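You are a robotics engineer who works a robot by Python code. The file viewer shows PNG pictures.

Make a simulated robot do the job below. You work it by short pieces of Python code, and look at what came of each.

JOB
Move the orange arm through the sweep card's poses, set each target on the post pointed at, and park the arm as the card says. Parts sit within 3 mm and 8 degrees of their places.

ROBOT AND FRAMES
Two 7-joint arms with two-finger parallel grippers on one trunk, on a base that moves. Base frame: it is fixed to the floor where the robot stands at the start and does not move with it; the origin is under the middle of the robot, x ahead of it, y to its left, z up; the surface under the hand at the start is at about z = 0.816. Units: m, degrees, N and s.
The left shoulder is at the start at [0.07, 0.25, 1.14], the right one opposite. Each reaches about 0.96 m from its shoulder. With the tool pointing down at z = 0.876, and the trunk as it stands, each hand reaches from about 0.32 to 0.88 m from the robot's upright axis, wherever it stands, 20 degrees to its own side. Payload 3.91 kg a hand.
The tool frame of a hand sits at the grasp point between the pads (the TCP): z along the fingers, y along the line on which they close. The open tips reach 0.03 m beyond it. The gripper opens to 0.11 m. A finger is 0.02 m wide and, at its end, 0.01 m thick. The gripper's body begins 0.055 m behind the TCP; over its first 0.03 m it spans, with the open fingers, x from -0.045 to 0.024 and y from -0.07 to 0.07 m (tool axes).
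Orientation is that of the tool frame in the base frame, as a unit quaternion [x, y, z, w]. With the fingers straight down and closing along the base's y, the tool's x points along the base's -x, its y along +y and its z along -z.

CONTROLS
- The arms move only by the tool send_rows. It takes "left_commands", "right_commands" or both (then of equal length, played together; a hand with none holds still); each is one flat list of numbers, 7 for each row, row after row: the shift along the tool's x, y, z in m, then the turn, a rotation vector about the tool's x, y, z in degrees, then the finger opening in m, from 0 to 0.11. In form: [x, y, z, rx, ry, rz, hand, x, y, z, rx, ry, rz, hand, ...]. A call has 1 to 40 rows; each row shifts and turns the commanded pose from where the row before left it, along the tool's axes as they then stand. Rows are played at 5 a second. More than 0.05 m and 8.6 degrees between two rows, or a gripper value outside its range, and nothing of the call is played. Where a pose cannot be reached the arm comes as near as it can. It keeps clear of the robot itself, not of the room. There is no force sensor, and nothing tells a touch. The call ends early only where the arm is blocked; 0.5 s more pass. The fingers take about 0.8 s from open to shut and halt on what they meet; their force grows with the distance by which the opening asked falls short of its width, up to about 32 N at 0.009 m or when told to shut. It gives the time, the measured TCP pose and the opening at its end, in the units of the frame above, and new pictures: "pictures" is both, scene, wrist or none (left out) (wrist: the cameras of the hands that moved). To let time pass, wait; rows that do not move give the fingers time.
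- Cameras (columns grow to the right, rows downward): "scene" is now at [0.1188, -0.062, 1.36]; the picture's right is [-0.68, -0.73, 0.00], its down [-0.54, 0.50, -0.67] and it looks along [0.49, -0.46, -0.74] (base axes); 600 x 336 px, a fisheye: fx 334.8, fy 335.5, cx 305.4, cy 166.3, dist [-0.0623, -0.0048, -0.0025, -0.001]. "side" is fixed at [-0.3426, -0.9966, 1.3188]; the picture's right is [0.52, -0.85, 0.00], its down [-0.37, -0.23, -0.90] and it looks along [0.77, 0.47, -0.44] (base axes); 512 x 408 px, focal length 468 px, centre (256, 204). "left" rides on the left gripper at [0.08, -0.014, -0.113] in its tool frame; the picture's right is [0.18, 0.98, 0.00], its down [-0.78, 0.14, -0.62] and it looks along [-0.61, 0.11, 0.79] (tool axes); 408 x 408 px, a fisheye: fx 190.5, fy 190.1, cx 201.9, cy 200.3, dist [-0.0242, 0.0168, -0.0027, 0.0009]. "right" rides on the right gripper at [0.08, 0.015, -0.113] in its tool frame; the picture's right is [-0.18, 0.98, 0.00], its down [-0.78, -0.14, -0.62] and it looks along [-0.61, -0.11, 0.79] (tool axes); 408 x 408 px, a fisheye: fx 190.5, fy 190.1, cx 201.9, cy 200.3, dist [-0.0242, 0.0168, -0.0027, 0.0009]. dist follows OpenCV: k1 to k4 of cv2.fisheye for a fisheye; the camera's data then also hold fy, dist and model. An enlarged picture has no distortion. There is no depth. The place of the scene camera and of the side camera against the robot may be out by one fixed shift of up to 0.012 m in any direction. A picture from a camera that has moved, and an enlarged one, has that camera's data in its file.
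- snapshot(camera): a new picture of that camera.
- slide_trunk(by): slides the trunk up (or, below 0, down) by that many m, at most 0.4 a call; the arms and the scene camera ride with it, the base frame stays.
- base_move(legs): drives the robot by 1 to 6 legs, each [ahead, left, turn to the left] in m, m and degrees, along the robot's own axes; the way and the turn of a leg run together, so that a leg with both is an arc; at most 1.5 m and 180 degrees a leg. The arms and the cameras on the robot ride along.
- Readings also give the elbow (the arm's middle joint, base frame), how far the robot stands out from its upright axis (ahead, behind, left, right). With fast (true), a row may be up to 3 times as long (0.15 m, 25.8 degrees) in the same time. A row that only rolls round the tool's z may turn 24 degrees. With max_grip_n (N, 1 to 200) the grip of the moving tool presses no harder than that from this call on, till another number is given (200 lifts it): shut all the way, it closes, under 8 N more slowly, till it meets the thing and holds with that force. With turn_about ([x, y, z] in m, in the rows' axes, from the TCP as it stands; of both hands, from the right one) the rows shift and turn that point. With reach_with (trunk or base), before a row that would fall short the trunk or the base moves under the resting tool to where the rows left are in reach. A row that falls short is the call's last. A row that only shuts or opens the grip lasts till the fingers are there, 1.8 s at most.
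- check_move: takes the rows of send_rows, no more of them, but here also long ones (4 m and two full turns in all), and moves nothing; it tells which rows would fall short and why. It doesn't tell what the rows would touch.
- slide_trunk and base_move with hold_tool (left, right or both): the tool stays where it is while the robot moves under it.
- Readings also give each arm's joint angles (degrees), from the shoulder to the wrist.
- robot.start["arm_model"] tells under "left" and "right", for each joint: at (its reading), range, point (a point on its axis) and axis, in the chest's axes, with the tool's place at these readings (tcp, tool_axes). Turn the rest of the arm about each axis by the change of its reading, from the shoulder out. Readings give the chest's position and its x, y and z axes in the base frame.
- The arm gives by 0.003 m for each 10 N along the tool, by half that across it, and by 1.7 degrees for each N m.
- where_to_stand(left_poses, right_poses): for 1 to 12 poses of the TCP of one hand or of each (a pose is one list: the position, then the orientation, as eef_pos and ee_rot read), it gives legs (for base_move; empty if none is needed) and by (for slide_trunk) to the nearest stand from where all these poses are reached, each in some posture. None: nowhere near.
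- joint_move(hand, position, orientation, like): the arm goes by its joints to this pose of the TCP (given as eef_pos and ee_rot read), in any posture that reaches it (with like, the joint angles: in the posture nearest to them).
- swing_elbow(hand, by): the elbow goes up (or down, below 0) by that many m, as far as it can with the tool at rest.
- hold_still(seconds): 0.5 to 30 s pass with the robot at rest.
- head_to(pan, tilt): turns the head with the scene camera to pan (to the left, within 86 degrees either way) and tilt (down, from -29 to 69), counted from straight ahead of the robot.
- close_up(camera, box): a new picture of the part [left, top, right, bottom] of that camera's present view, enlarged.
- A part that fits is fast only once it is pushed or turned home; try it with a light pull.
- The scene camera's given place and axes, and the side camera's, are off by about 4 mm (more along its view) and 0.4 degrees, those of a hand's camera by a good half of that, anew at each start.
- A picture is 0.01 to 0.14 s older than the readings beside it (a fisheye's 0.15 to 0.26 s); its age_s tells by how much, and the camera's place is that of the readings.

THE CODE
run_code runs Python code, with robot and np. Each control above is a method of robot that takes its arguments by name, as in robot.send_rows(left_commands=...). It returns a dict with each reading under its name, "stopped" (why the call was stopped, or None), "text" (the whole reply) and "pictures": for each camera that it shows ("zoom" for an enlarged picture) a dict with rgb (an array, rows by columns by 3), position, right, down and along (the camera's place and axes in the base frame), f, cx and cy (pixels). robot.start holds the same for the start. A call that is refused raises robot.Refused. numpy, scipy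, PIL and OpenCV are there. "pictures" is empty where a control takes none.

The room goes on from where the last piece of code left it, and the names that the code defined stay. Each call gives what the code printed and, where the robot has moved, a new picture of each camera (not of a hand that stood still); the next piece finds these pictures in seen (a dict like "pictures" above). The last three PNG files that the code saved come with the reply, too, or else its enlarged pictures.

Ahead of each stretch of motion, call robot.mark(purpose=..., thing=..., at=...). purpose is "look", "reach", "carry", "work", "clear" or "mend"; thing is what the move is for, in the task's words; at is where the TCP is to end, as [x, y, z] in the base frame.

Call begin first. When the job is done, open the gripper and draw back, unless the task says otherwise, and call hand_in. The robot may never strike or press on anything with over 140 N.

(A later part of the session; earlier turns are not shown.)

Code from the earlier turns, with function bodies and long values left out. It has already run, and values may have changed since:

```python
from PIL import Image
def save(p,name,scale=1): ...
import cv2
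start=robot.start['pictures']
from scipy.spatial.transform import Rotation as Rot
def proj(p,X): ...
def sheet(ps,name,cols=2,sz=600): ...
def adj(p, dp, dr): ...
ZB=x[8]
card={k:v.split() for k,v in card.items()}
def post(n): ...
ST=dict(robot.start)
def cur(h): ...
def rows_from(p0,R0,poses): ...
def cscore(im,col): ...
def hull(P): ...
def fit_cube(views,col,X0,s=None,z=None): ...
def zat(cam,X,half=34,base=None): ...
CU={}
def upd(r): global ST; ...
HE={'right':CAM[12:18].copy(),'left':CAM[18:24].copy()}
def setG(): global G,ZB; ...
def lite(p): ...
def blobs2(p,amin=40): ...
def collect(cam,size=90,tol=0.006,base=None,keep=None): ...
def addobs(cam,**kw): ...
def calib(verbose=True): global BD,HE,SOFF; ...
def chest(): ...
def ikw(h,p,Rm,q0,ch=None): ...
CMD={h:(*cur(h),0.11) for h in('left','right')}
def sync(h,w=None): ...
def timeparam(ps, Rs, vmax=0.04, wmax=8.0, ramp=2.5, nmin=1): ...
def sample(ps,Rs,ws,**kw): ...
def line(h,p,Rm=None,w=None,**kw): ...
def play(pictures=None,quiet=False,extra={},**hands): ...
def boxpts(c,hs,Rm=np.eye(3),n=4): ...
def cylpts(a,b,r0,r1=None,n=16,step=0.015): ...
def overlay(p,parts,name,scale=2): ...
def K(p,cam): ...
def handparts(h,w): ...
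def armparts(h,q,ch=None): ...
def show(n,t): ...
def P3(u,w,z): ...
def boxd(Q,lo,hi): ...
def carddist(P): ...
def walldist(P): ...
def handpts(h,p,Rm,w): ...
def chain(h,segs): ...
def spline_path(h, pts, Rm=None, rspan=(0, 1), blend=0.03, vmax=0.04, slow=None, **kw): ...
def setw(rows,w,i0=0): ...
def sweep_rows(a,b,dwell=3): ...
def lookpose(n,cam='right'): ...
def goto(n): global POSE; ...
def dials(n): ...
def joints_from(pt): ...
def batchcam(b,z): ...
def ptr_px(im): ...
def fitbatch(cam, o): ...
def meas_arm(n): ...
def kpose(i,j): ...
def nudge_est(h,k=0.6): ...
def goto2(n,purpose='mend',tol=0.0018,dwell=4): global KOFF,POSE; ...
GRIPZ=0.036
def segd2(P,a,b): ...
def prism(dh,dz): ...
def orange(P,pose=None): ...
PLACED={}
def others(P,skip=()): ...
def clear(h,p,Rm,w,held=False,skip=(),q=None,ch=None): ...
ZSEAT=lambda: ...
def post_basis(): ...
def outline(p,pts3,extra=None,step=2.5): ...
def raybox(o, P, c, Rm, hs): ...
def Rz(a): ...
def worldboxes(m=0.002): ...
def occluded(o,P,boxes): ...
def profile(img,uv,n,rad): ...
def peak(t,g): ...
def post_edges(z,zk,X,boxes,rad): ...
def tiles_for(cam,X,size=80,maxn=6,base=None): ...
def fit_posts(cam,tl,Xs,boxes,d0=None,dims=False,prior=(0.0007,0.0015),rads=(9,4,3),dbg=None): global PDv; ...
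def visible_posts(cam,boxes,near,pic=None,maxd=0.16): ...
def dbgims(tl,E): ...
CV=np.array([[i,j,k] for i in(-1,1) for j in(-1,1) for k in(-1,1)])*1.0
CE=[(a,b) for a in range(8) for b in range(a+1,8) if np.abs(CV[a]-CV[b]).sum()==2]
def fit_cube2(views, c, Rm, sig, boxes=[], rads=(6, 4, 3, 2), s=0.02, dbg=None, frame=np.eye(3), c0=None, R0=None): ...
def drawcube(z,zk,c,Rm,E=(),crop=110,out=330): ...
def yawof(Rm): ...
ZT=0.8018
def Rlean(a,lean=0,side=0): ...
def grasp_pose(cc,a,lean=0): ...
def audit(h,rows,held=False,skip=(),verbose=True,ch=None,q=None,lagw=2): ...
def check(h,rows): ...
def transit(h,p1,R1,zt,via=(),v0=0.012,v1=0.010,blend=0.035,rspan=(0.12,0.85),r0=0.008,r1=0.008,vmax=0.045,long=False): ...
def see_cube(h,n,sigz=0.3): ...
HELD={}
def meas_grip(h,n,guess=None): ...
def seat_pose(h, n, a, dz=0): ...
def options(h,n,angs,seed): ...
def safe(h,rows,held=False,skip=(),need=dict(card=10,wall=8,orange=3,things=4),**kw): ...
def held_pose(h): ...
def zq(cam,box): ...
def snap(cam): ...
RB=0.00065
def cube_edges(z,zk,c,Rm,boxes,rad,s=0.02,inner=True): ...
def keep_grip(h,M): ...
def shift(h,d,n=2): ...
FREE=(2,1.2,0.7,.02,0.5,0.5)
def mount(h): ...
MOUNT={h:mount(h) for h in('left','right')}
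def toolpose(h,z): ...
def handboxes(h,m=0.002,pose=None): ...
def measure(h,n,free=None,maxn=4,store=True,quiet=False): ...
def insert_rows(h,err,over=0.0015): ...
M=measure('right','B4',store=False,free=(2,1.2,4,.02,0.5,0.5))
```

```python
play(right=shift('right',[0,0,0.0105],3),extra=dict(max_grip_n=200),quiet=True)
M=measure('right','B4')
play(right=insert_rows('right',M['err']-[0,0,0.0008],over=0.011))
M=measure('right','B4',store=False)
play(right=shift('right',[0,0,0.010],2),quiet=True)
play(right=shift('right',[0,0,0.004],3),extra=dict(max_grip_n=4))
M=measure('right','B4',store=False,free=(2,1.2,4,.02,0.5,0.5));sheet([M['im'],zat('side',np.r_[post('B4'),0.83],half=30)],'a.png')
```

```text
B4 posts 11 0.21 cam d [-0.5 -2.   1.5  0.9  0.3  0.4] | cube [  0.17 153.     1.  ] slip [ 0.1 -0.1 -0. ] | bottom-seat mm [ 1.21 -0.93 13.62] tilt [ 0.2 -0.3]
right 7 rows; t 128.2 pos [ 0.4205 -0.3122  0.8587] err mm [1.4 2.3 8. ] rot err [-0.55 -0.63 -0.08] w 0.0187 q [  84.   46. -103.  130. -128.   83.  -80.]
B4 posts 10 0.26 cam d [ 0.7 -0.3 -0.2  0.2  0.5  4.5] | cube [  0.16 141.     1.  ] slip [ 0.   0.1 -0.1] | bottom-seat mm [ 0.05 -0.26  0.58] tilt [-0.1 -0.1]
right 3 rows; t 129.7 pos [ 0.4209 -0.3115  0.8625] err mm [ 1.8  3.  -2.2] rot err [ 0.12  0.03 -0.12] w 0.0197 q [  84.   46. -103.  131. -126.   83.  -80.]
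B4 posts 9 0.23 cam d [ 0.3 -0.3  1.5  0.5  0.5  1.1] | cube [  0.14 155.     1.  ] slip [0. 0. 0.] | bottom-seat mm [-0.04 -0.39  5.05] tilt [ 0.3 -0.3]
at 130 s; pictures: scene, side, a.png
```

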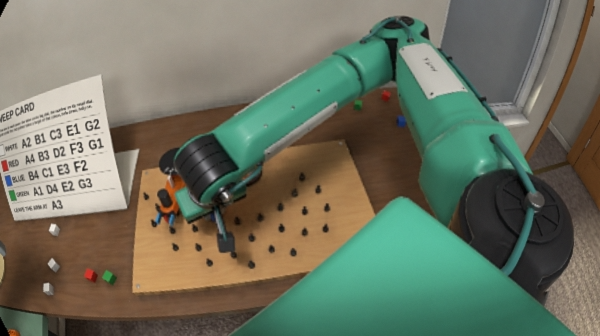

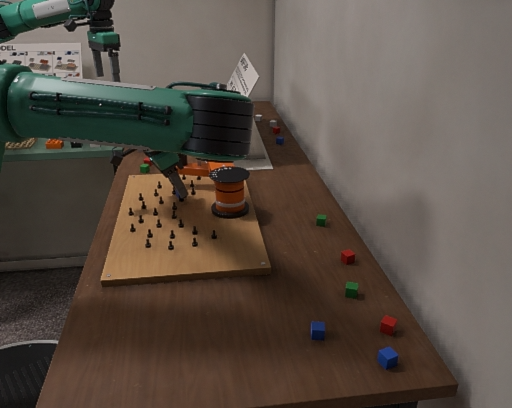

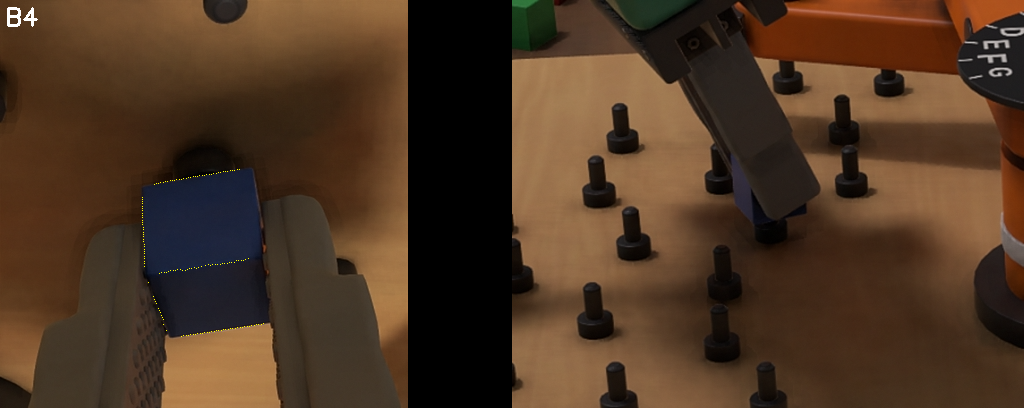

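```python
SEAT=0.006;PDv=np.array([0.0059,0.0054,0.0029,0.0164,0.0018,0.0177])
def lagged(h,rows,tau=0.18):
    p,Rm,w=CMD[h];pf,Rf=p.copy(),Rm.copy();out=[];a=1-np.exp(-0.1/tau)
    for p1,R1,w1 in list(rows)+[rows[-1]]*2:
        for s in(0.5,1):
            pa=p+(p1-p)*s;Ra=Rm@Rot.from_rotvec(Rot.from_matrix(Rm.T@R1).as_rotvec()*s).as_matrix()
            pf=pf+a*(pa-pf);Rf=Rf@Rot.from_rotvec(Rot.from_matrix(Rf.T@Ra).as_rotvec()*a).as_matrix();out.append((pf,Rf,w1))
        p,Rm=p1,R1
    return out
def margins(h,rows,held,skip):
    m1,e=audit(h,rows,held,skip,verbose=False);m2,_=audit(h,lagged(h,rows),held,skip,verbose=False,lagw=4)
    return {k:min(m1[k][0],m2[k][0]) for k in m1},e
WANT=dict(card=20,wall=12,orange=14,things=12)
def plan(h,p1,R1,held,skip,w=None,via=(),zts=(0.89,0.905,0.925,0.95,0.965,0.98),iw=None,**kw):
    w0=CMD[h][2];ends=[clear(h,p,Rm,0.02 if held else ww,held,skip) for p,Rm,ww in((CMD[h][0],CMD[h][1],w0),(p1,R1,w or w0))]
    need={k:min(WANT[k],int(min(e[k] for e in ends)*1e3)-1) for k in WANT};best=None
    for zt in zts:
        for bl in(0.04,0.02):
            rows=transit(h,p1,R1,zt,via=[np.r_[v[:2],zt if len(v)<3 else v[2]] for v in via],blend=bl,**kw)
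            if w is not None:
                i0=next((i for i,r in enumerate(rows) if np.linalg.norm(r[0]-CMD[h][0])>0.09),0);rows=setw(rows,w,i0)
            m,e=margins(h,rows,held,skip);sc_=min(m[k]-need[k] for k in m)
            if e<0.002 and sc_>=0: print('plan zt',zt,len(rows),'rows',m);return rows
            if best is None or sc_>best[0]: best=(sc_,zt,m,e)
    raise RuntimeError('no clear path %s need %s'%(best,need))
def seat_pose(h,n,a,dz=0):
    H=HELD[h];up=H['R'][:,2];x=np.array([1.,0,0]);x=x-(x@up)*up;x/=np.linalg.norm(x)
    Rm=Rz(a)@np.c_[x,np.cross(up,x),up].T
    return np.r_[post(n),ZB+SEAT+0.01+dz]-Rm@H['c'],Rm
def meas(h,n,**kw):
    M=measure(h,n,quiet=True,**kw);M['err'][2]-=SEAT-0.0052
    print(' ',n,'posts',M['np'],'d',(M['d']*1e3).round(1),'fit',np.round(M['fit'],2),'slip',(M['slip']*1e3).round(1),'ERR',(M['err']*1e3).round(2),'tilt',np.degrees(M['R'][:2,2]).round(1));return M
def insert_rows(h,err,over=0.0025):
    p,Rm,w=CMD[h];p1=p-np.r_[err[:2],0];D=err[2]+over;gap=max(err[2]-0.012,0)
    zs=[gap*0.3,gap*0.8,gap+0.0015];zs+=list(np.linspace(zs[-1],D,4)[1:])
    return [(p1-[0,0,z],Rm,w) for z in zs]+[(p1-[0,0,D],Rm,w)]
def fl(v): return [float(a) for a in v]
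def release(h,n,M,w=0.027):
    H=HELD.pop(h);c=CU[H['n']];c['done']=n;PLACED[n]=dict(col=c['col'],yaw=yawof(M['R']),err=M['err']);p,Rm,_=CMD[h]
    robot.mark(purpose='clear',thing=c['col']+' target on post '+n,at=fl(cur(h)[0]+[0,0,0.04]))
    play(**{h:[(p+[0,0,0.001],Rm,w),(p+[0,0,0.002],Rm,w)]},quiet=True)
    p,Rm,_=CMD[h];CMD[h]=(cur(h)[0]*0.7+p*0.3,Rm,w)
IMS=[]
def see_cube(h,n,sigz=0.3,half=40):
    c=CU[n];z=zat(h,c['p'],half=half,base=snap(h));zk=K(z,h);E=[]
    f=fit_cube2([(z,zk)],c['p'],Rz(c['yaw']),[5,5,sigz,.02,.02,15],boxes=handboxes(h,0.001,toolpose(h,z)),rads=(16,9,4,2),dbg=E)
    if f is None: save(z,'a.png',2);raise RuntimeError('cube not seen')
    print(' ',n,'seen d mm',((f[0]-c['p'])*1e3).round(1),'yaw',round(yawof(f[1]),1),'was',round(c['yaw'],1),np.round(f[2:],2))
    im=drawcube(z,zk,f[0],f[1],E,crop=240,out=408);IMS.append(im);return f,z
def near(a,yaw): return a+(yaw-a+45)%90-45
def approach(h,n,a,lean=0,skip=(),w=0.038,up=0.028,**kw):
    c=CU[n];a=near(a,c['yaw']);pg,Rg=grasp_pose(c['p'],a,lean);c.update(a=a,lean=lean)
    rows=plan(h,pg+[0,0,up],Rg,False,(n,)+tuple(skip),w=w,v0=0.012,r0=0.012,v1=0.014,r1=0,**kw)
    robot.mark(purpose='reach',thing=c['col']+' target',at=fl(pg));play(**{h:rows})
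def grab(h,n):
    c=CU[n];f,z=see_cube(h,n);assert f[3]>60 and f[4]>0.8,'poor fit'
    c['p']=np.r_[f[0][:2],ZT+0.01];c['yaw']=yawof(f[1]);a=near(c['a'],c['yaw']);pg,Rg=grasp_pose(c['p'],a,c['lean'])
    pc_,Rc_,w=CMD[h];CMD[h]=((cur(h)[0]+toolpose(h,z)[0])/2*0.85+0.15*pc_,Rot.from_rotvec(0.5*Rot.from_matrix(cur(h)[1]@Rc_.T).as_rotvec()).as_matrix()@Rc_,w)
    rows=line(h,pg,Rg,vmax=0.012,ramp=1.3)
    play(**{h:rows+[(pg,Rg,0.0)]},extra=dict(max_grip_n=22));assert 0.017<ST[h+'_width']<0.0215,'grip width'
    pic=snap(h);p,Rm=toolpose(h,pic);cc=p+Rm[:,2]*(GRIPZ-0.01);cc=cc+Rm[:,2]*(ZT+0.01-cc[2])/Rm[2,2]
    a=np.degrees(np.arctan2(Rm[1,1],Rm[0,1]))+90;z=zat(h,cc,half=36,base=pic);zk=K(z,h);E=[];p,Rm=toolpose(h,z)
    f=fit_cube2([(z,zk)],cc,Rz(a),[4,1.5,0.5,.02,.02,1],boxes=handboxes(h,-0.0008,(p,Rm)),rads=(14,7,4,2),dbg=E,frame=Rz(a))
    ct=Rm.T@(f[0]-p);HELD[h]=dict(n=n,c=ct,R=Rm.T@f[1]);print(' ',n,'in hand mm',(ct*1e3).round(1),np.round(f[2:],2));IMS.append(drawcube(z,zk,f[0],f[1],E,crop=240,out=408))
def carry(h,n,a,**kw):
    H=HELD[h];ph,Rh=seat_pose(h,n,a,0.0165);nudge_est(h,0.5)
    rows=plan(h,ph,Rh,True,(H['n'],n),v0=0.012,r0=0.004,v1=0.009,r1=0.002,**kw)
    robot.mark(purpose='carry',thing=CU[H['n']]['col']+' target to post '+n,at=fl(seat_pose(h,n,a)[0]));play(**{h:rows+[rows[-1]]})
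def seat(h,n,tol=0.0022):
    assert n in card[CU[HELD[h]['n']]['col']] and n not in PLACED
    for k in range(3):
        M=meas(h,n);assert M['np']>=2 and M['fit'][1]>60 and M['fit'][2]>0.85 and np.linalg.norm(M['err'][:2])<0.008,'poor measurement'
        if np.linalg.norm(M['err'][:2])<tol: break
        play(**{h:shift(h,np.r_[-M['err'][:2],0.0148-M['err'][2]],2)},quiet=True)
    IMS.append(M['im']);play(**{h:insert_rows(h,M['err'])},quiet=True)
    M=meas(h,n,store=False);IMS.append(M['im'])
    if M['err'][2]>0.0015 or np.linalg.norm(M['err'][:2])>0.0015: raise RuntimeError('not seated')
    release(h,n,M)
def show_ims(cols=4):
    if IMS: sheet(IMS[-12:],'a.png',cols)
    IMS.clear()
play(right=shift('right',[0,0,-0.0065],3),quiet=True)
M=meas('right','B4',store=False);assert M['err'][2]<0.001
release('right','B4',M)
approach('right','gM',107,skip=('B4',))
grab('right','gM');show_ims()
```

```text
B4 posts 9 d [-0.9  0.1  1.6  1.1  2.3 -0.8] fit [  0.2 153.    1. ] slip [0.1 0.  0.1] ERR [-0.15 -0.28  0.07] tilt [ 0.5 -0.4]
plan zt 0.965 16 rows {'card': 199, 'wall': 24, 'orange': 22, 'things': 18}
right 16 rows; t 135.0 pos [ 0.5215 -0.644   0.8661] err mm [-1.9 -2.8  0.4] rot err [-0.04 -0.25 -0.13] w 0.0376 q [  85.   52.  -94.   72.  -91.   80. -107.]
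  gM seen d mm [-0.7  0.5 -0.1] yaw 15.6 was 16.7 [  0.25 140.     1.  ]
right 5 rows; t 137.0 pos [ 0.5221 -0.6395  0.838 ] err mm [-0.7  1.2  0.2] rot err [0.16 0.02 0.07] w 0.0189 q [  82.   51.  -94.   71.  -91.   78. -106.]
  gM in hand mm [-1.8 -0.4 25.1] [  0.14 105.     1.  ]
at 137 s; pictures: scene, right, side, a.png
```

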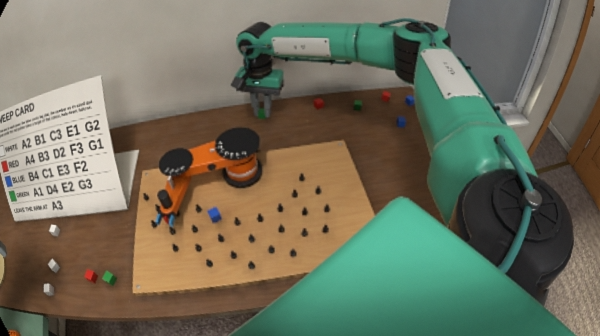

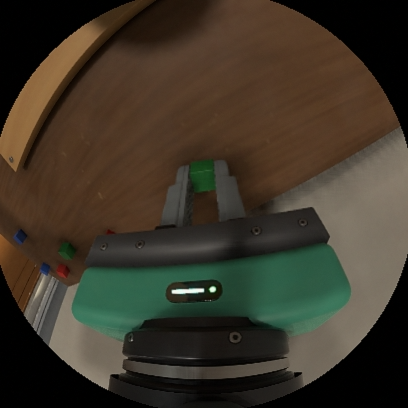

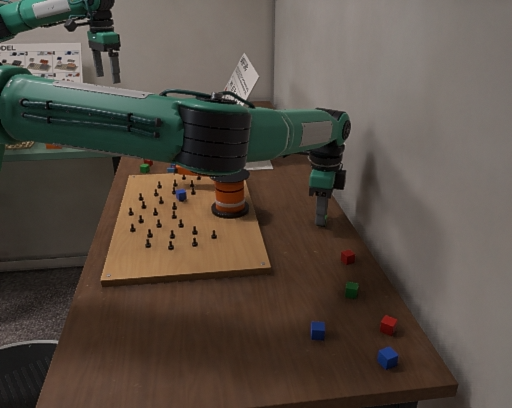

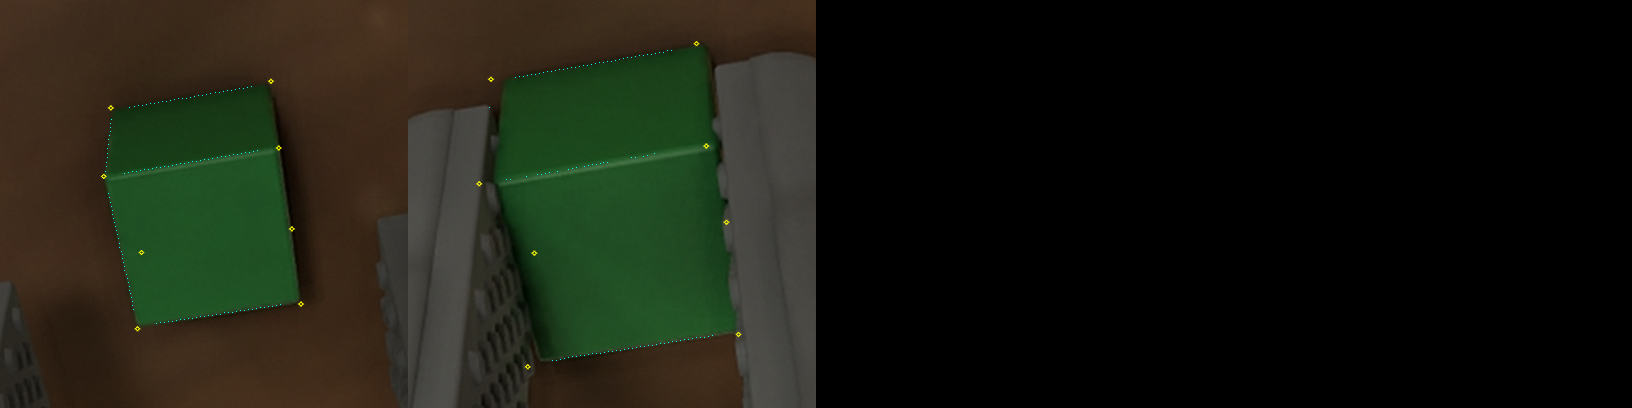

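```python
CURCOL=[None]
def cube_edges(z,zk,c,Rm,boxes,rad,s=0.02,inner=True):
    col=CURCOL[0]
    if 'lab' not in z: z['lab']=cv2.GaussianBlur(z['rgb'].astype(np.float32),(0,0),0.9)
    o=(zk['position']-c)@Rm;Ls=[];Ns=[];Sil=[];cuv=proj(zk,c)[0]
    for a,b in CE:
        m=(CV[a]+CV[b])/2;fs=[np.eye(3)[k]*m[k] for k in range(3) if m[k]!=0]
        v=[(o-f*s/2)@f/np.linalg.norm(o) for f in fs];vis=[x>0 for x in v]
        if not any(vis): continue
        sil=not all(vis)
        if not sil and (not inner or min(v)<0.2): continue
        if sil and max(v)<0.012: continue
        A,B_=proj(zk,c+(np.array([CV[a],CV[b]])*s/2)@Rm.T);n=np.array([(B_-A)[1],-(B_-A)[0]]);L=np.linalg.norm(n)
        if L<8: continue
        n/=L
        if n@((A+B_)/2-cuv)<0: n=-n
        n3=np.cross(CV[b]-CV[a],o-m*s/2) if sil else m.copy();n3/=np.linalg.norm(n3);n3*=np.sign(n3@m)
        t=np.linspace(0.1,0.9,max(4,int(L/3)));Ls.append(CV[a]+t[:,None]*(CV[b]-CV[a])+(n3-m)*RB/(s/2));Ns.append(np.tile(n,(len(t),1)));Sil+=[sil]*len(t)
    Lp=np.concatenate(Ls);n=np.concatenate(Ns);Sil=np.array(Sil);P=c+(Lp*s/2)@Rm.T;uv=proj(zk,P);H,Wd=z['lab'].shape[:2]
    keep=~occluded(zk['position'],P,boxes)&(uv>rad+2).all(1)&(uv[:,0]<Wd-rad-3)&(uv[:,1]<H-rad-3)
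    if keep.sum()<6: return None
    Lp,n,uv,Sil=Lp[keep],n[keep],uv[keep],Sil[keep];t,pr=profile(z['lab'],uv,n,rad+2)
    g=np.linalg.norm(pr[:,4:]-pr[:,:-4],axis=2)[:,4:-4]
    if col in('red','green','blue'):
        cs_=cscore(pr,col);good=(cs_[:,:-12]>0)&(cs_[:,:-12]-cs_[:,12:]>0.05);g=np.where(good|~Sil[:,None],g,g*0.05)
    off,sg,ok=peak(t[6:-6],g);ok&=sg>7
    if ok.sum()<6: return None
    return Lp[ok],n[ok],uv[ok]+n[ok]*off[ok,None],Sil[ok]
def fit_in_hand(h,col,ysig,y0=None):
    CURCOL[0]=col;pic=snap(h);p,Rm=toolpose(h,pic);cc=p+Rm[:,2]*(GRIPZ-0.01);cc=cc+Rm[:,2]*(ZT+0.01-cc[2])/Rm[2,2]
    z=zat(h,cc,half=36,base=pic);zk=K(z,h);E=[];p,Rm=toolpose(h,z);cc=cc+Rm[:,1]*((Y0[h] if y0 is None else y0)-(cc-p)@Rm[:,1])
    a=np.degrees(np.arctan2(Rm[1,1],Rm[0,1]))+90
    f=fit_cube2([(z,zk)],cc,Rz(a),[4,ysig,0.5,.02,.02,1],boxes=handboxes(h,-0.0008,(p,Rm)),rads=(14,7,4,2),dbg=E,frame=Rz(a))
    ct=Rm.T@(f[0]-p);print('  in hand mm',(ct*1e3).round(2),np.round(f[2:],2));IMS.append(drawcube(z,zk,f[0],f[1],E,crop=240,out=408))
    return ct,Rm.T@f[1]
Y0={'right':0.0007,'left':0.0}
ct,Rt=fit_in_hand('right','green',2.0);HELD['right']=dict(n='gM',c=ct,R=Rt)
Image.fromarray(IMS[-1]).resize((816,816)).save('a.png');IMS.clear()
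options('right','D4',range(90,200,15),[80,45,-90,120,-100,85,-90])
```

```text
in hand mm [-1.81  0.84 25.13] [  0.2 151.    1. ]
D4 [(90, 17, 129, -39, 0.0), (105, 16, 129, -54, 0.0), (120, 17, 129, -69, 0.0), (135, 16, 129, -84, 0.0), (150, 17, 129, -99, 0.0), (165, 15, 129, -114, 0.0), (180, 14, 129, -129, 0.0), (195, 18, 128, -144, 0.0)]
at 137 s; pictures: a.png
```

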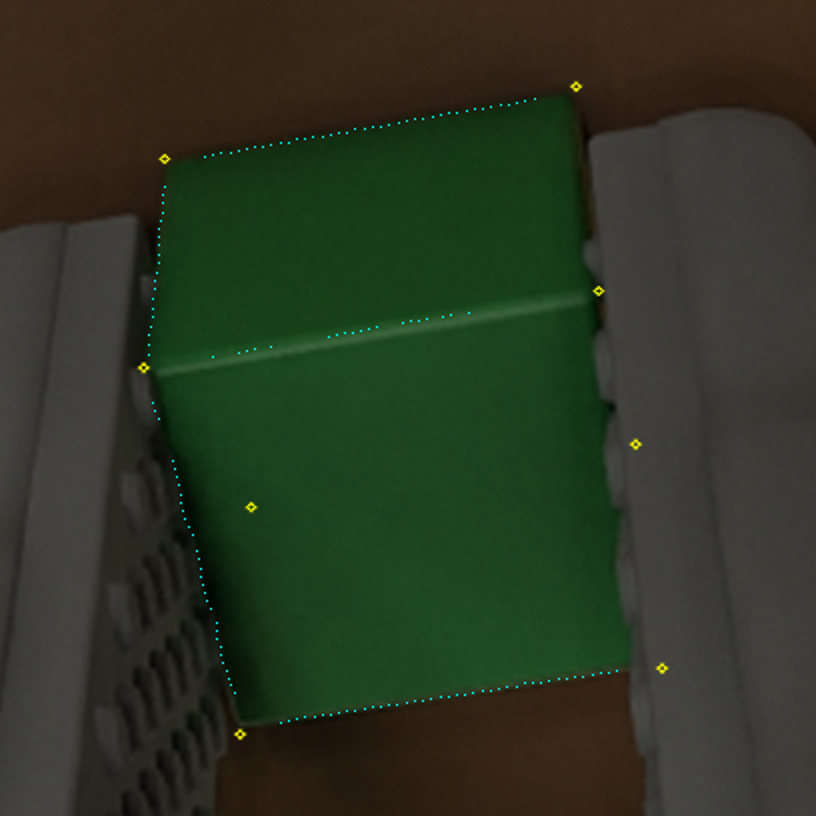

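```python
Y0['right']=0.0008;FREE=(1.5,0.25,0.6,.02,0.5,0.5)
def grab(h,n):
    c=CU[n];CURCOL[0]=c['col'];f,z=see_cube(h,n);assert f[3]>60 and f[4]>0.8,'poor fit'
    c['p']=np.r_[f[0][:2],ZT+0.01];c['yaw']=yawof(f[1]);a=near(c['a'],c['yaw']);pg,Rg=grasp_pose(c['p'],a,c['lean'])
    pc_,Rc_,w=CMD[h];CMD[h]=((cur(h)[0]+toolpose(h,z)[0])/2*0.85+0.15*pc_,Rot.from_rotvec(0.5*Rot.from_matrix(cur(h)[1]@Rc_.T).as_rotvec()).as_matrix()@Rc_,w)
    rows=line(h,pg,Rg,vmax=0.012,ramp=1.3)
    play(**{h:rows+[(pg,Rg,0.0)]},extra=dict(max_grip_n=22));assert 0.017<ST[h+'_width']<0.0215,'grip width'
    ct,Rt=fit_in_hand(h,c['col'],0.25);HELD[h]=dict(n=n,c=ct,R=Rt)
carry('right','D4',129);seat('right','D4');show_ims()
```

```text
plan zt 0.965 17 rows {'card': 252, 'wall': 25, 'orange': 21, 'things': 22}
right 18 rows; t 141.0 pos [ 0.3505 -0.3581  0.8771] err mm [1.5 0.7 1.7] rot err [-0.18  0.01 -0.44] w 0.0189 q [  86.   59.  -98.  130. -100.   82.  -76.]
  D4 posts 12 d [-0.4  0.1  0.2  0.9 -0.7  1.5] fit [  0.36 149.     0.99] slip [-0.3  0.1 -0.6] ERR [ 1.21  0.67 15.41] tilt [ 0.6 -0.7]
  D4 posts 11 d [0.1 0.5 0.3 1.6 0.3 2.1] fit [  0.34 139.     0.97] slip [-0.3  0.1 -0.7] ERR [ 0.71 -0.35 -1.37] tilt [ 0.8 -1. ]
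at 143 s; pictures: scene, right, side, a.png
```

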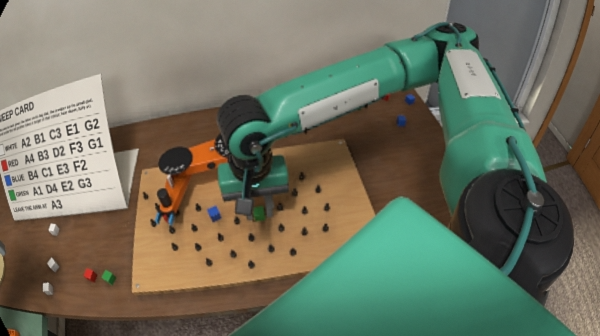

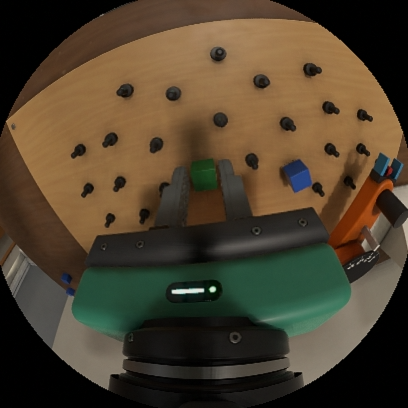

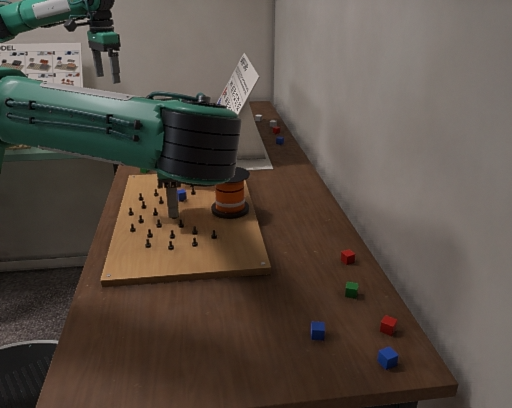

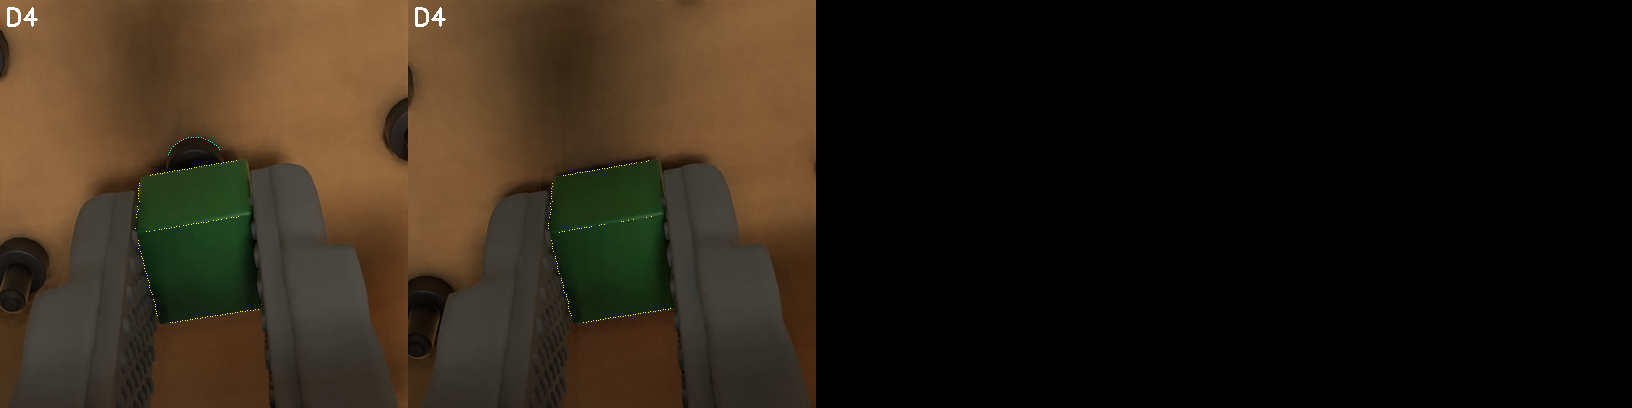

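```python
FREE=(1.5,0.25,0.1,.02,0.2,0.3)
def fit_in_hand(h,col,ysig,y0=None):
    CURCOL[0]=col;pic=snap(h);p,Rm=toolpose(h,pic);cc=p+Rm[:,2]*(GRIPZ-0.01)
    z=zat(h,cc,half=36,base=pic);zk=K(z,h);E=[];p,Rm=toolpose(h,z);cc=p+Rm[:,2]*(GRIPZ-0.01)
    cc=cc+Rm[:,2]*(ZT+0.01+0.5*(p[2]-cur(h)[0][2])-cc[2])/Rm[2,2]+Rm[:,1]*(Y0[h] if y0 is None else y0)
    a=np.degrees(np.arctan2(Rm[1,1],Rm[0,1]))+90
    f=fit_cube2([(z,zk)],cc,Rz(a),[4,ysig,0.15,.02,.02,1],boxes=handboxes(h,-0.0008,(p,Rm)),rads=(14,7,4,2),dbg=E,frame=Rz(a))
    ct=Rm.T@(f[0]-p);print('  in hand mm',(ct*1e3).round(2),np.round(f[2:],2));IMS.append(drawcube(z,zk,f[0],f[1],E,crop=240,out=408))
    return ct,Rm.T@f[1]
_plan=plan
def plan(h,*a,**k):
    rows=_plan(h,*a,**k);t=robot.check_move(**{h+'_commands':rows_from(CMD[h][0],CMD[h][1],rows[:40])})['text']
    assert t.startswith('every row'),t
    return rows
approach('right','r1',147,skip=('D4',),lean=4);grab('right','r1')
options('right','F3',range(90,200,15),[80,65,-90,130,-100,85,-90])
carry('right','F3',129);seat('right','F3');show_ims()
```

```text
plan zt 0.925 16 rows {'card': 255, 'wall': 25, 'orange': 14, 'things': 18}
right 16 rows; t 147.6 pos [ 0.4123 -0.748   0.8652] err mm [ 1.5 -0.5 -0.3] rot err [-0.21  0.12 -0.22] w 0.0377 q [  84.   68.  -95.   76.  -91.   76. -158.]
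  r1 seen d mm [-1.7  0.7  0.1] yaw 58.1 was 57.2 [  0.16 166.     1.  ]
right 5 rows; t 150.2 pos [ 0.4059 -0.7467  0.8387] err mm [-3.2  0.2  1. ] rot err [ 0.13 -0.21  0.06] w 0.0193 q [  82.   68.  -95.   76.  -91.   73. -160.]
  in hand mm [-1.4   0.75 26.21] [  0.16 127.     0.98]
F3 [(90, 17, 136, -44, 0.0), (105, 14, 137, -59, 0.0), (120, 16, 137, -74, 0.0), (135, 16, 138, -90, 0.0), (150, 13, 138, -106, 0.0), (165, 15, 137, -122, 0.0), (180, 18, 137, -138, 0.0), (195, 20, 136, -154, 0.0)]
plan zt 0.89 14 rows {'card': 341, 'wall': 27, 'orange': 52, 'things': 18}
right 15 rows; t 153.9 pos [ 0.2789 -0.411   0.8752] err mm [-0.4  0.5 -1.1] rot err [-0.1   0.22  0.11] w 0.0193 q [  84.   75.  -99.  139. -106.   82.  -84.]
  F3 posts 11 d [-1.1  1.  -1.  -0.2 -0.1  0.1] fit [  0.2  150.     0.96] slip [ 0.2 -0.  -0. ] ERR [ 1.26  0.39 15.43] tilt [0.1 0.1]
  F3 posts 10 d [-0.1  1.4  0.6  0.6 -0.  -0.2] fit [  0.26 161.     1.  ] slip [-0. -0. -0.] ERR [ 0.26 -0.05 -0.15] tilt [ 0.1 -0. ]
at 156 s; pictures: scene, right, side, a.png
```

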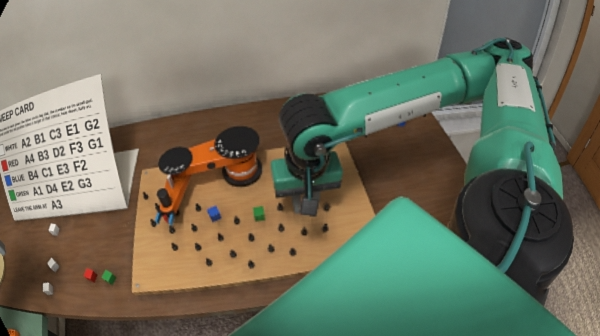

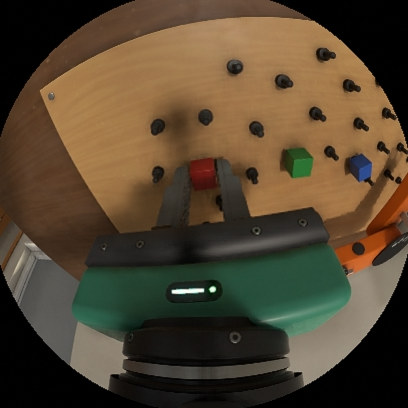

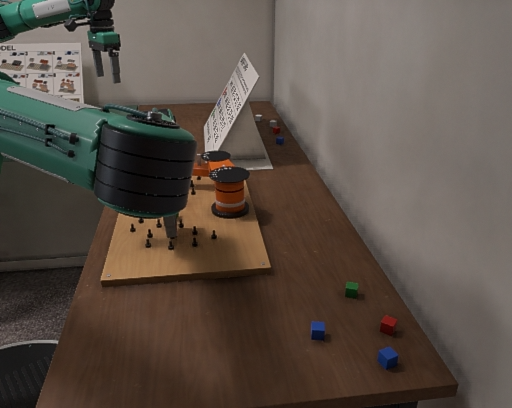

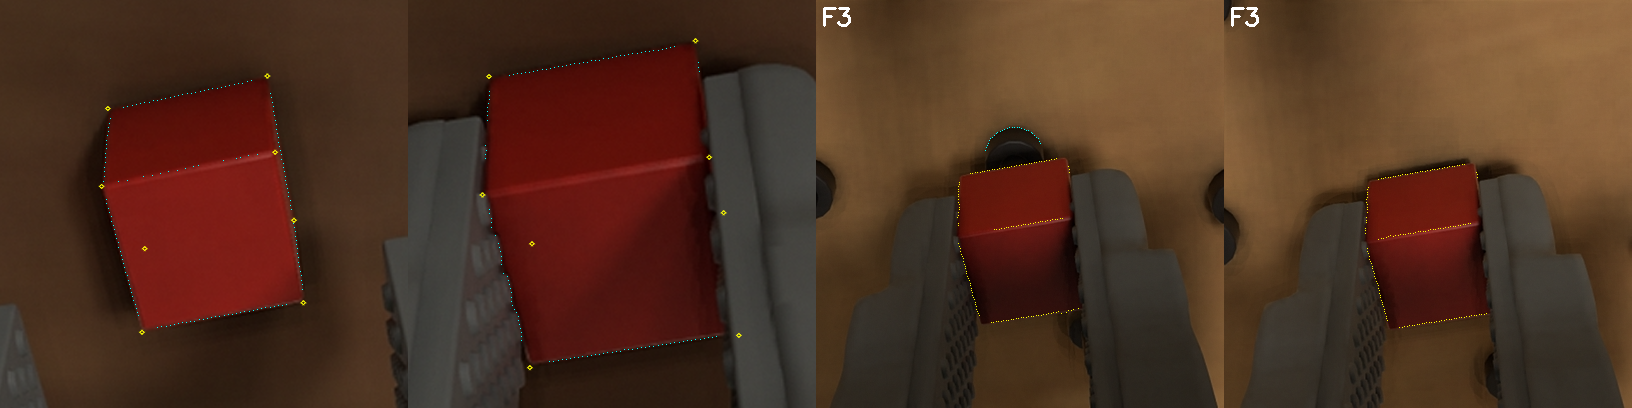

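```python
approach('right','gR',104,skip=('F3',));grab('right','gR')
carry('right','G3',129);seat('right','G3')
approach('right','b1',116,skip=('G3',));grab('right','b1')
carry('right','E3',129);seat('right','E3');show_ims()
```

```text
plan zt 0.89 14 rows {'card': 339, 'wall': 41, 'orange': 68, 'things': 16}
right 14 rows; t 159.5 pos [ 0.3159 -0.7938  0.866 ] err mm [1.4 0.1 0. ] rot err [-0.23 -0.11  0.12] w 0.0383 q [  85.   77.  -96.   77.  -89.   79. -125.]
  gR seen d mm [-1.  -0.1 -0.1] yaw 14.8 was 14.4 [  0.26 177.     1.  ]
right 5 rows; t 161.7 pos [ 0.3136 -0.7951  0.8373] err mm [ 0.1 -1.1 -0.5] rot err [ 0.14  0.18 -0.38] w 0.0188 q [  82.   76.  -97.   75.  -88.   75. -126.]
  in hand mm [ 1.16  0.71 25.61] [  0.32 141.     0.96]
plan zt 0.89 14 rows {'card': 363, 'wall': 41, 'orange': 61, 'things': 27}
right 15 rows; t 164.8 pos [ 0.2804 -0.473   0.876 ] err mm [-1.5  1.   0.1] rot err [-0.07 -0.05 -0.08] w 0.0188 q [  84.   81.  -97.  131. -100.   81.  -98.]
  G3 posts 7 d [-1.4  1.6 -0.2 -0.3  0.2  0.3] fit [  0.13 145.     0.99] slip [ 0.2 -0.1 -0. ] ERR [-1.16 -0.86 17.86] tilt [-0.2 -0. ]
  G3 posts 6 d [-0.3  0.1 -0.2  0.5  0.4  0. ] fit [  0.25 141.     0.98] slip [ 0. -0.  0.] ERR [ 0.64  0.12 -0.16] tilt [-0.2  0.2]
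plan zt 0.89 13 rows {'card': 360, 'wall': 128, 'orange': 57, 'things': 21}
right 13 rows; t 170.9 pos [ 0.1877 -0.7865  0.8657] err mm [-0.1  1.  -0.3] rot err [ 0.16  0.04 -0.11] w 0.0383 q [  77.   94.  -90.   90.  -89.   77. -140.]
  b1 seen d mm [ 0.9  1.4 -0.1] yaw 25.9 was 25.9 [  0.21 183.     1.  ]
right 5 rows; t 173.3 pos [ 0.1883 -0.7861  0.8389] err mm [-0.4 -0.   1.1] rot err [ 0.06  0.1  -0.08] w 0.0198 q [  75.   93.  -92.   89.  -89.   73. -140.]
  in hand mm [ 0.12  0.63 26.41] [  0.28 140.     0.99]
plan zt 0.905 17 rows {'card': 302, 'wall': 128, 'orange': 81, 'things': 14}
right 18 rows; t 177.8 pos [ 0.3005 -0.358   0.8744] err mm [-1.7  0.5 -2.3] rot err [-0.11  0.01  0.07] w 0.0198 q [  77.   65.  -90.  138. -103.   87.  -76.]
  E3 posts 8 d [ 0.7  0.5 -1.  -0.5 -0.3  0.2] fit [  0.18 158.     0.98] slip [ 0.2 -0.   0. ] ERR [-0.28 -0.23 14.6 ] tilt [-0.1  0.1]
  E3 posts 7 d [-1.5  0.5 -1.3  0.4  1.2 -0.8] fit [  0.25 161.     0.98] slip [-0.  -0.1  0. ] ERR [ 0.01 -0.59  1.06] tilt [-0.3  0.1]
at 180 s; pictures: scene, right, side, a.png
```

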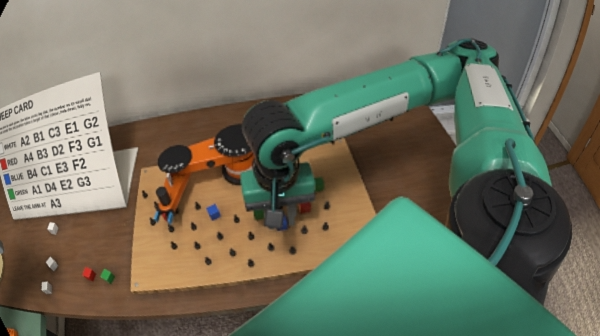

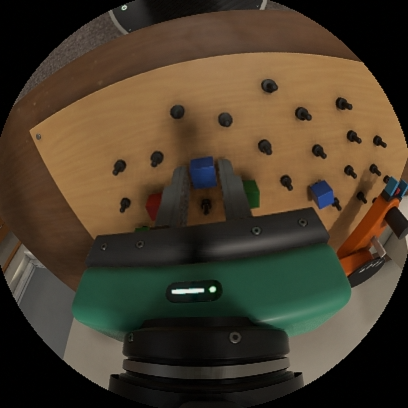

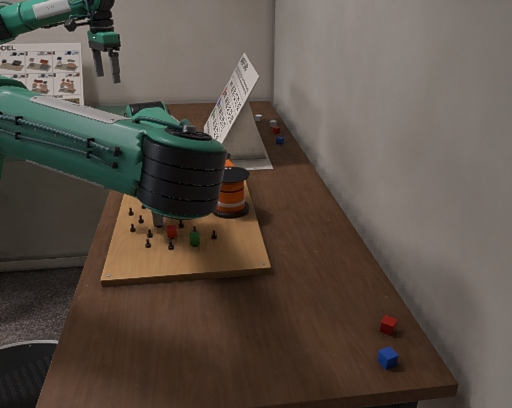

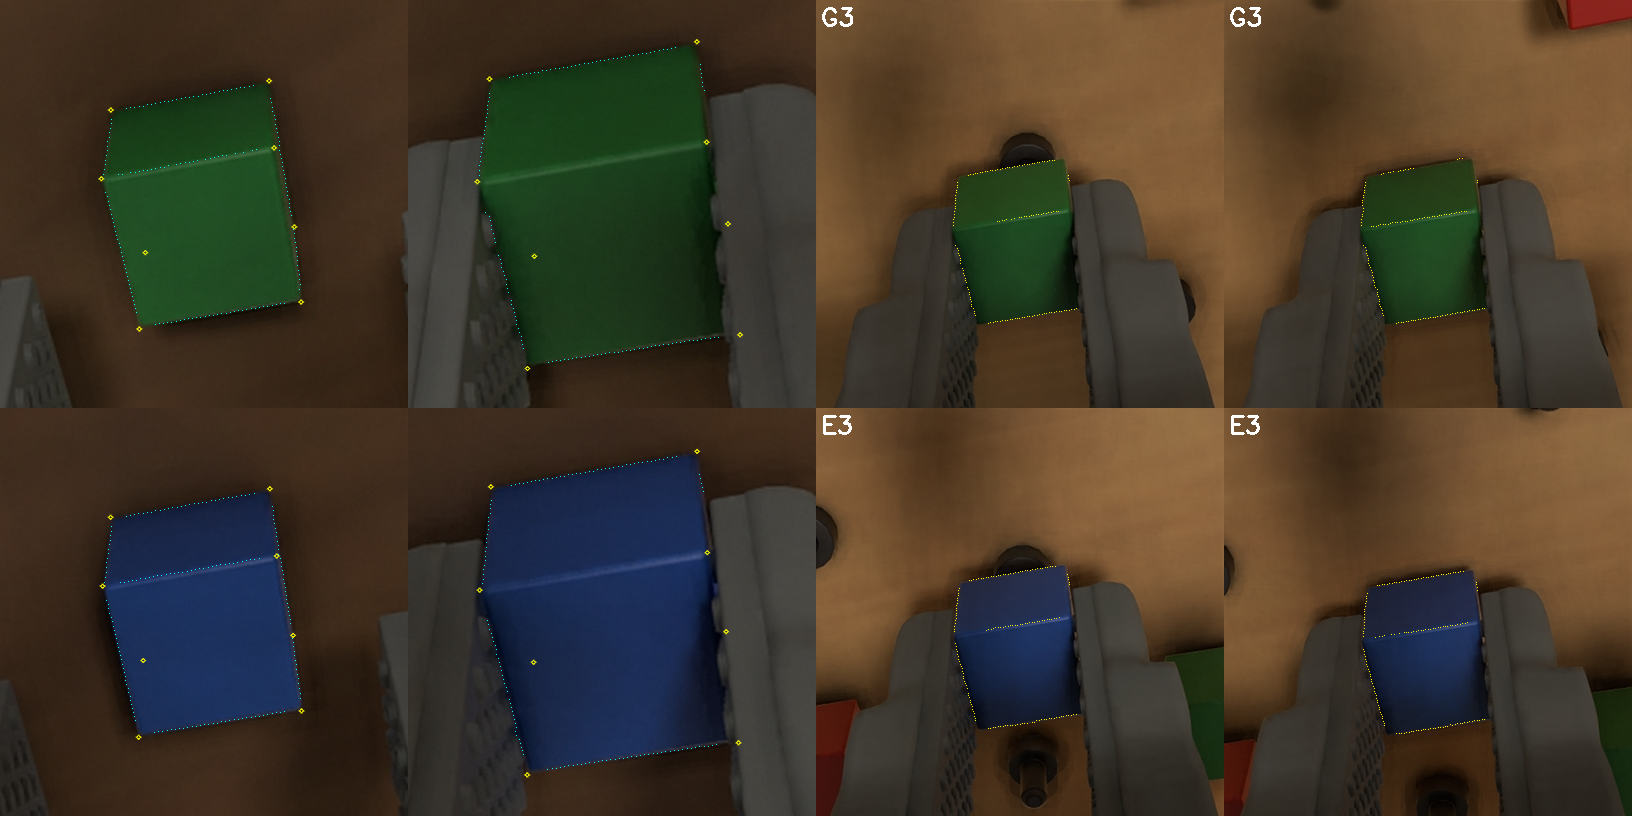

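```python
print(ST['chest position'])
approach('right','b2',57,skip=('E3',));grab('right','b2')
carry('right','F2',39);seat('right','F2')
approach('right','r2',89,lean=9,skip=('F2',));grab('right','r2')
options('right','D2',range(30,200,15),[80,45,-90,130,-100,85,-40]);show_ims()
```

```text
[0.0367, 0.0137, 1.1354]
plan zt 0.89 19 rows {'card': 299, 'wall': 25, 'orange': 66, 'things': 11}
right 19 rows; t 185.2 pos [ 0.1878 -0.8988  0.8671] err mm [-0.8 -0.8  1.1] rot err [-0.2  -0.11  0.46] w 0.0375 q [  76.   84.  -87.   62.  -86.   79. -100.]
  b2 seen d mm [-0.5  1.2  0.4] yaw 57.5 was 57.4 [  0.38 180.     1.  ]
right 5 rows; t 187.2 pos [ 0.188  -0.8986  0.8368] err mm [-0.  -1.8 -1. ] rot err [ 0.16 -0.05 -0.3 ] w 0.0188 q [  72.   83.  -88.   61.  -84.   76. -100.]
  in hand mm [-0.46  0.68 24.59] [  0.29 143.     0.99]
plan zt 0.905 19 rows {'card': 325, 'wall': 25, 'orange': 92, 'things': 13}
right 20 rows; t 192.3 pos [ 0.2617 -0.3689  0.874 ] err mm [ 1.2  1.3 -0.9] rot err [0.2  0.04 0.26] w 0.0188 q [  75.   72.  -90.  143. -104.   85.   12.]
  F2 posts 8 d [ 0.2 -0.1 -1.  -0.8  1.5 -0.6] fit [  0.18 109.     0.99] slip [ 0.3  0.  -0. ] ERR [ 2.15  1.58 15.75] tilt [-0. -0.]
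  F2 posts 8 d [-0.6 -0.  -0.3  0.1 -0.7  0.3] fit [  0.15 104.     0.96] slip [-0.  0.  0.] ERR [-0.05 -1.02 14.12] tilt [0. 0.]
  F2 posts 8 d [ 0.4 -0.3 -0.1  0.2  0.9 -0.9] fit [  0.22 106.     0.95] slip [-0.1 -0.  -0. ] ERR [-0.51  0.01 -0.32] tilt [0.  0.1]
plan zt 0.89 17 rows {'card': 322, 'wall': 16, 'orange': 91, 'things': 9}
right 17 rows; t 200.1 pos [ 0.2571 -0.8741  0.8651] err mm [-0.5 -0.5 -0.6] rot err [ 0.08 -0.06 -0.17] w 0.0382 q [  72.   81.  -81.   71.  -98.   76. -118.]
  r2 seen d mm [ 0.5 -1.2  0.2] yaw 87.3 was 89.4 [  0.22 129.     1.  ]
right 5 rows; t 202.6 pos [ 0.2566 -0.8736  0.8371] err mm [-1.6  1.2 -0.4] rot err [0.16 0.05 0.26] w 0.0193 q [  69.   80.  -82.   70.  -97.   73. -116.]
  in hand mm [ 2.07  0.78 25.13] [  0.21 152.     0.99]
D2 [(30, 18, 127, 36, 0.0), (45, 12, 128, 23, 0.0), (60, 9, 129, 9, 0.0), (75, 11, 130, -3, 0.0), (90, 12, 131, -17, 0.0), (105, 10, 133, -31, 0.0), (120, 12, 134, -46, 0.0), (135, 17, 135, -61, 0.0), (150, 17, 136, -76, 0.0), (165, 18, 136, -92, 0.0), (180, 18, 136, -108, 0.0), (195, 19, 136, -125, 0.0)]
at 203 s; pictures: scene, right, side, a.png
```

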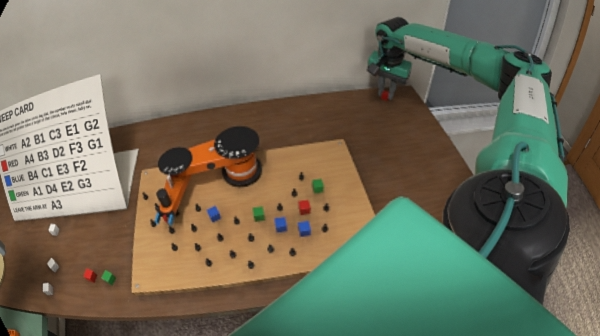

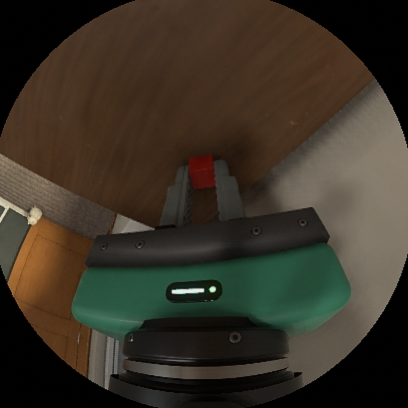

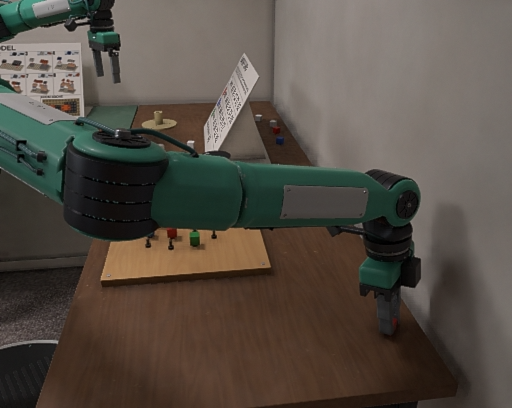

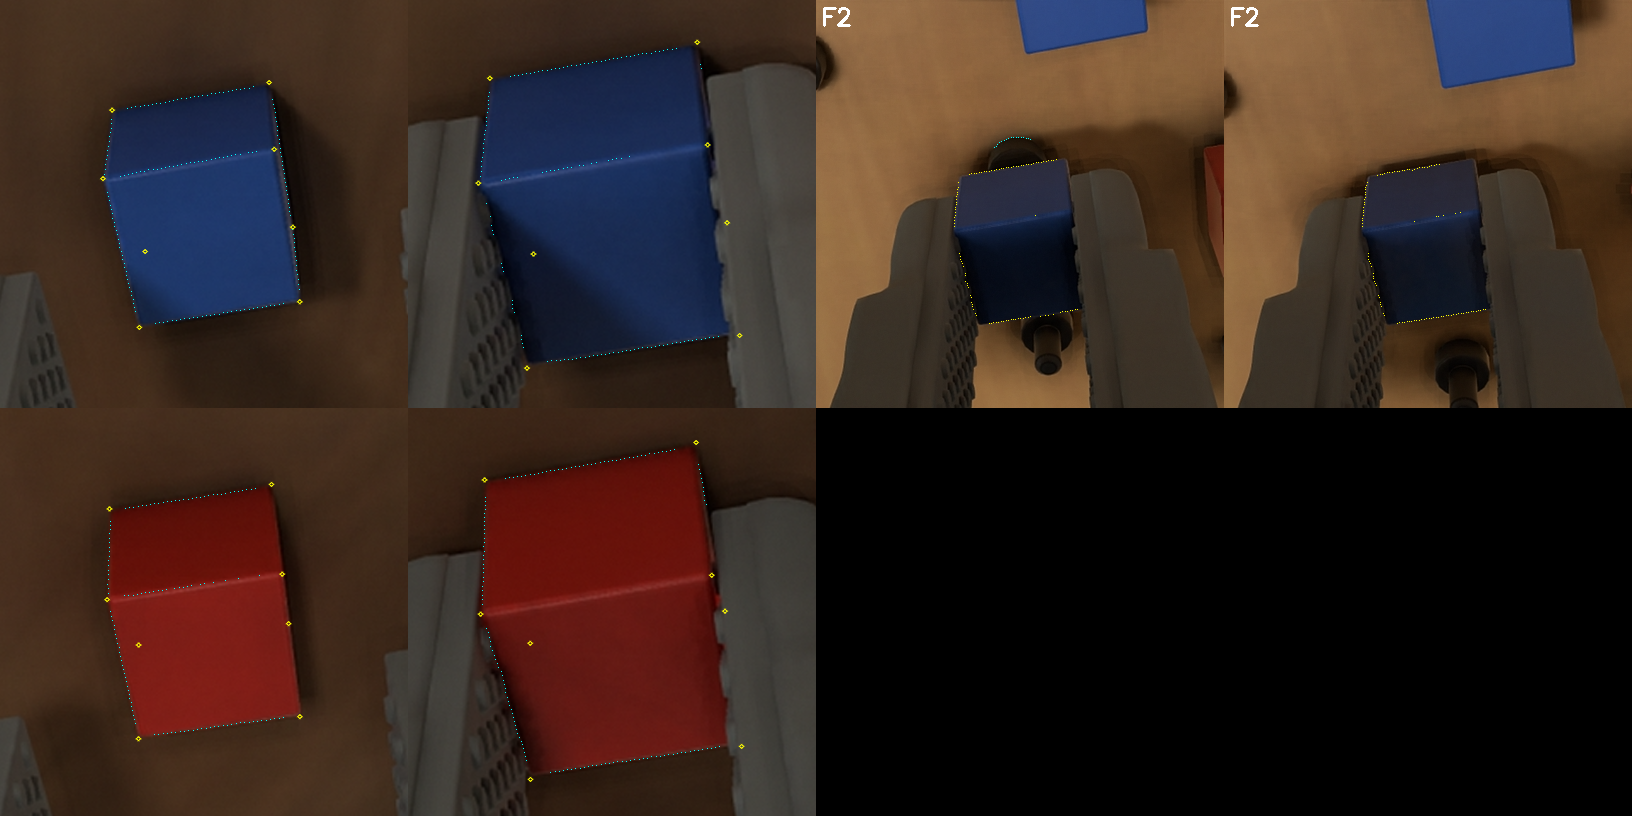

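```python
carry('right','D2',132);seat('right','D2');show_ims()
save(snap('right'),'b.png',3);save(snap('left'),'c.png',3)
```

```text
plan zt 0.905 21 rows {'card': 254, 'wall': 15, 'orange': 57, 'things': 21}
right 22 rows; t 207.9 pos [ 0.3511 -0.2632  0.8737] err mm [ 1.1  2.6 -1.7] rot err [-0.3   0.22 -0.12] w 0.0195 q [  71.   43.  -86.  136. -114.   99.  -60.]
  D2 posts 11 d [-1.2 -0.3 -1.8  0.9  0.9  0.7] fit [  0.37 148.     1.  ] slip [ 0.3 -0.  -0.1] ERR [ 0.48  1.34 14.3 ] tilt [0.1 0.3]
  D2 posts 10 d [-0.6  0.6 -0.6  0.1  1.8 -1. ] fit [ 0.39 36.    0.92] slip [-0.6  0.3  0. ] ERR [ 1.03 -3.05  6.65] tilt [-0.3  0.5]
Traceback (most recent call last):
  File "code66", line 2, in <module>
    carry('right','D2',132);seat('right','D2');show_ims()
                            ~~~~^^^^^^^^^^^^^^
  File "code60", line 78, in seat
    if M['err'][2]>0.0015 or np.linalg.norm(M['err'][:2])>0.0015: raise RuntimeError('not seated')
                                                                  ^^^^^^^^^^^^^^^^^^^^^^^^^^^^^^^^
RuntimeError: not seated
at 209 s; pictures: scene, right, side, 774_zoom.png, 775_zoom.png, 776_zoom.png
```

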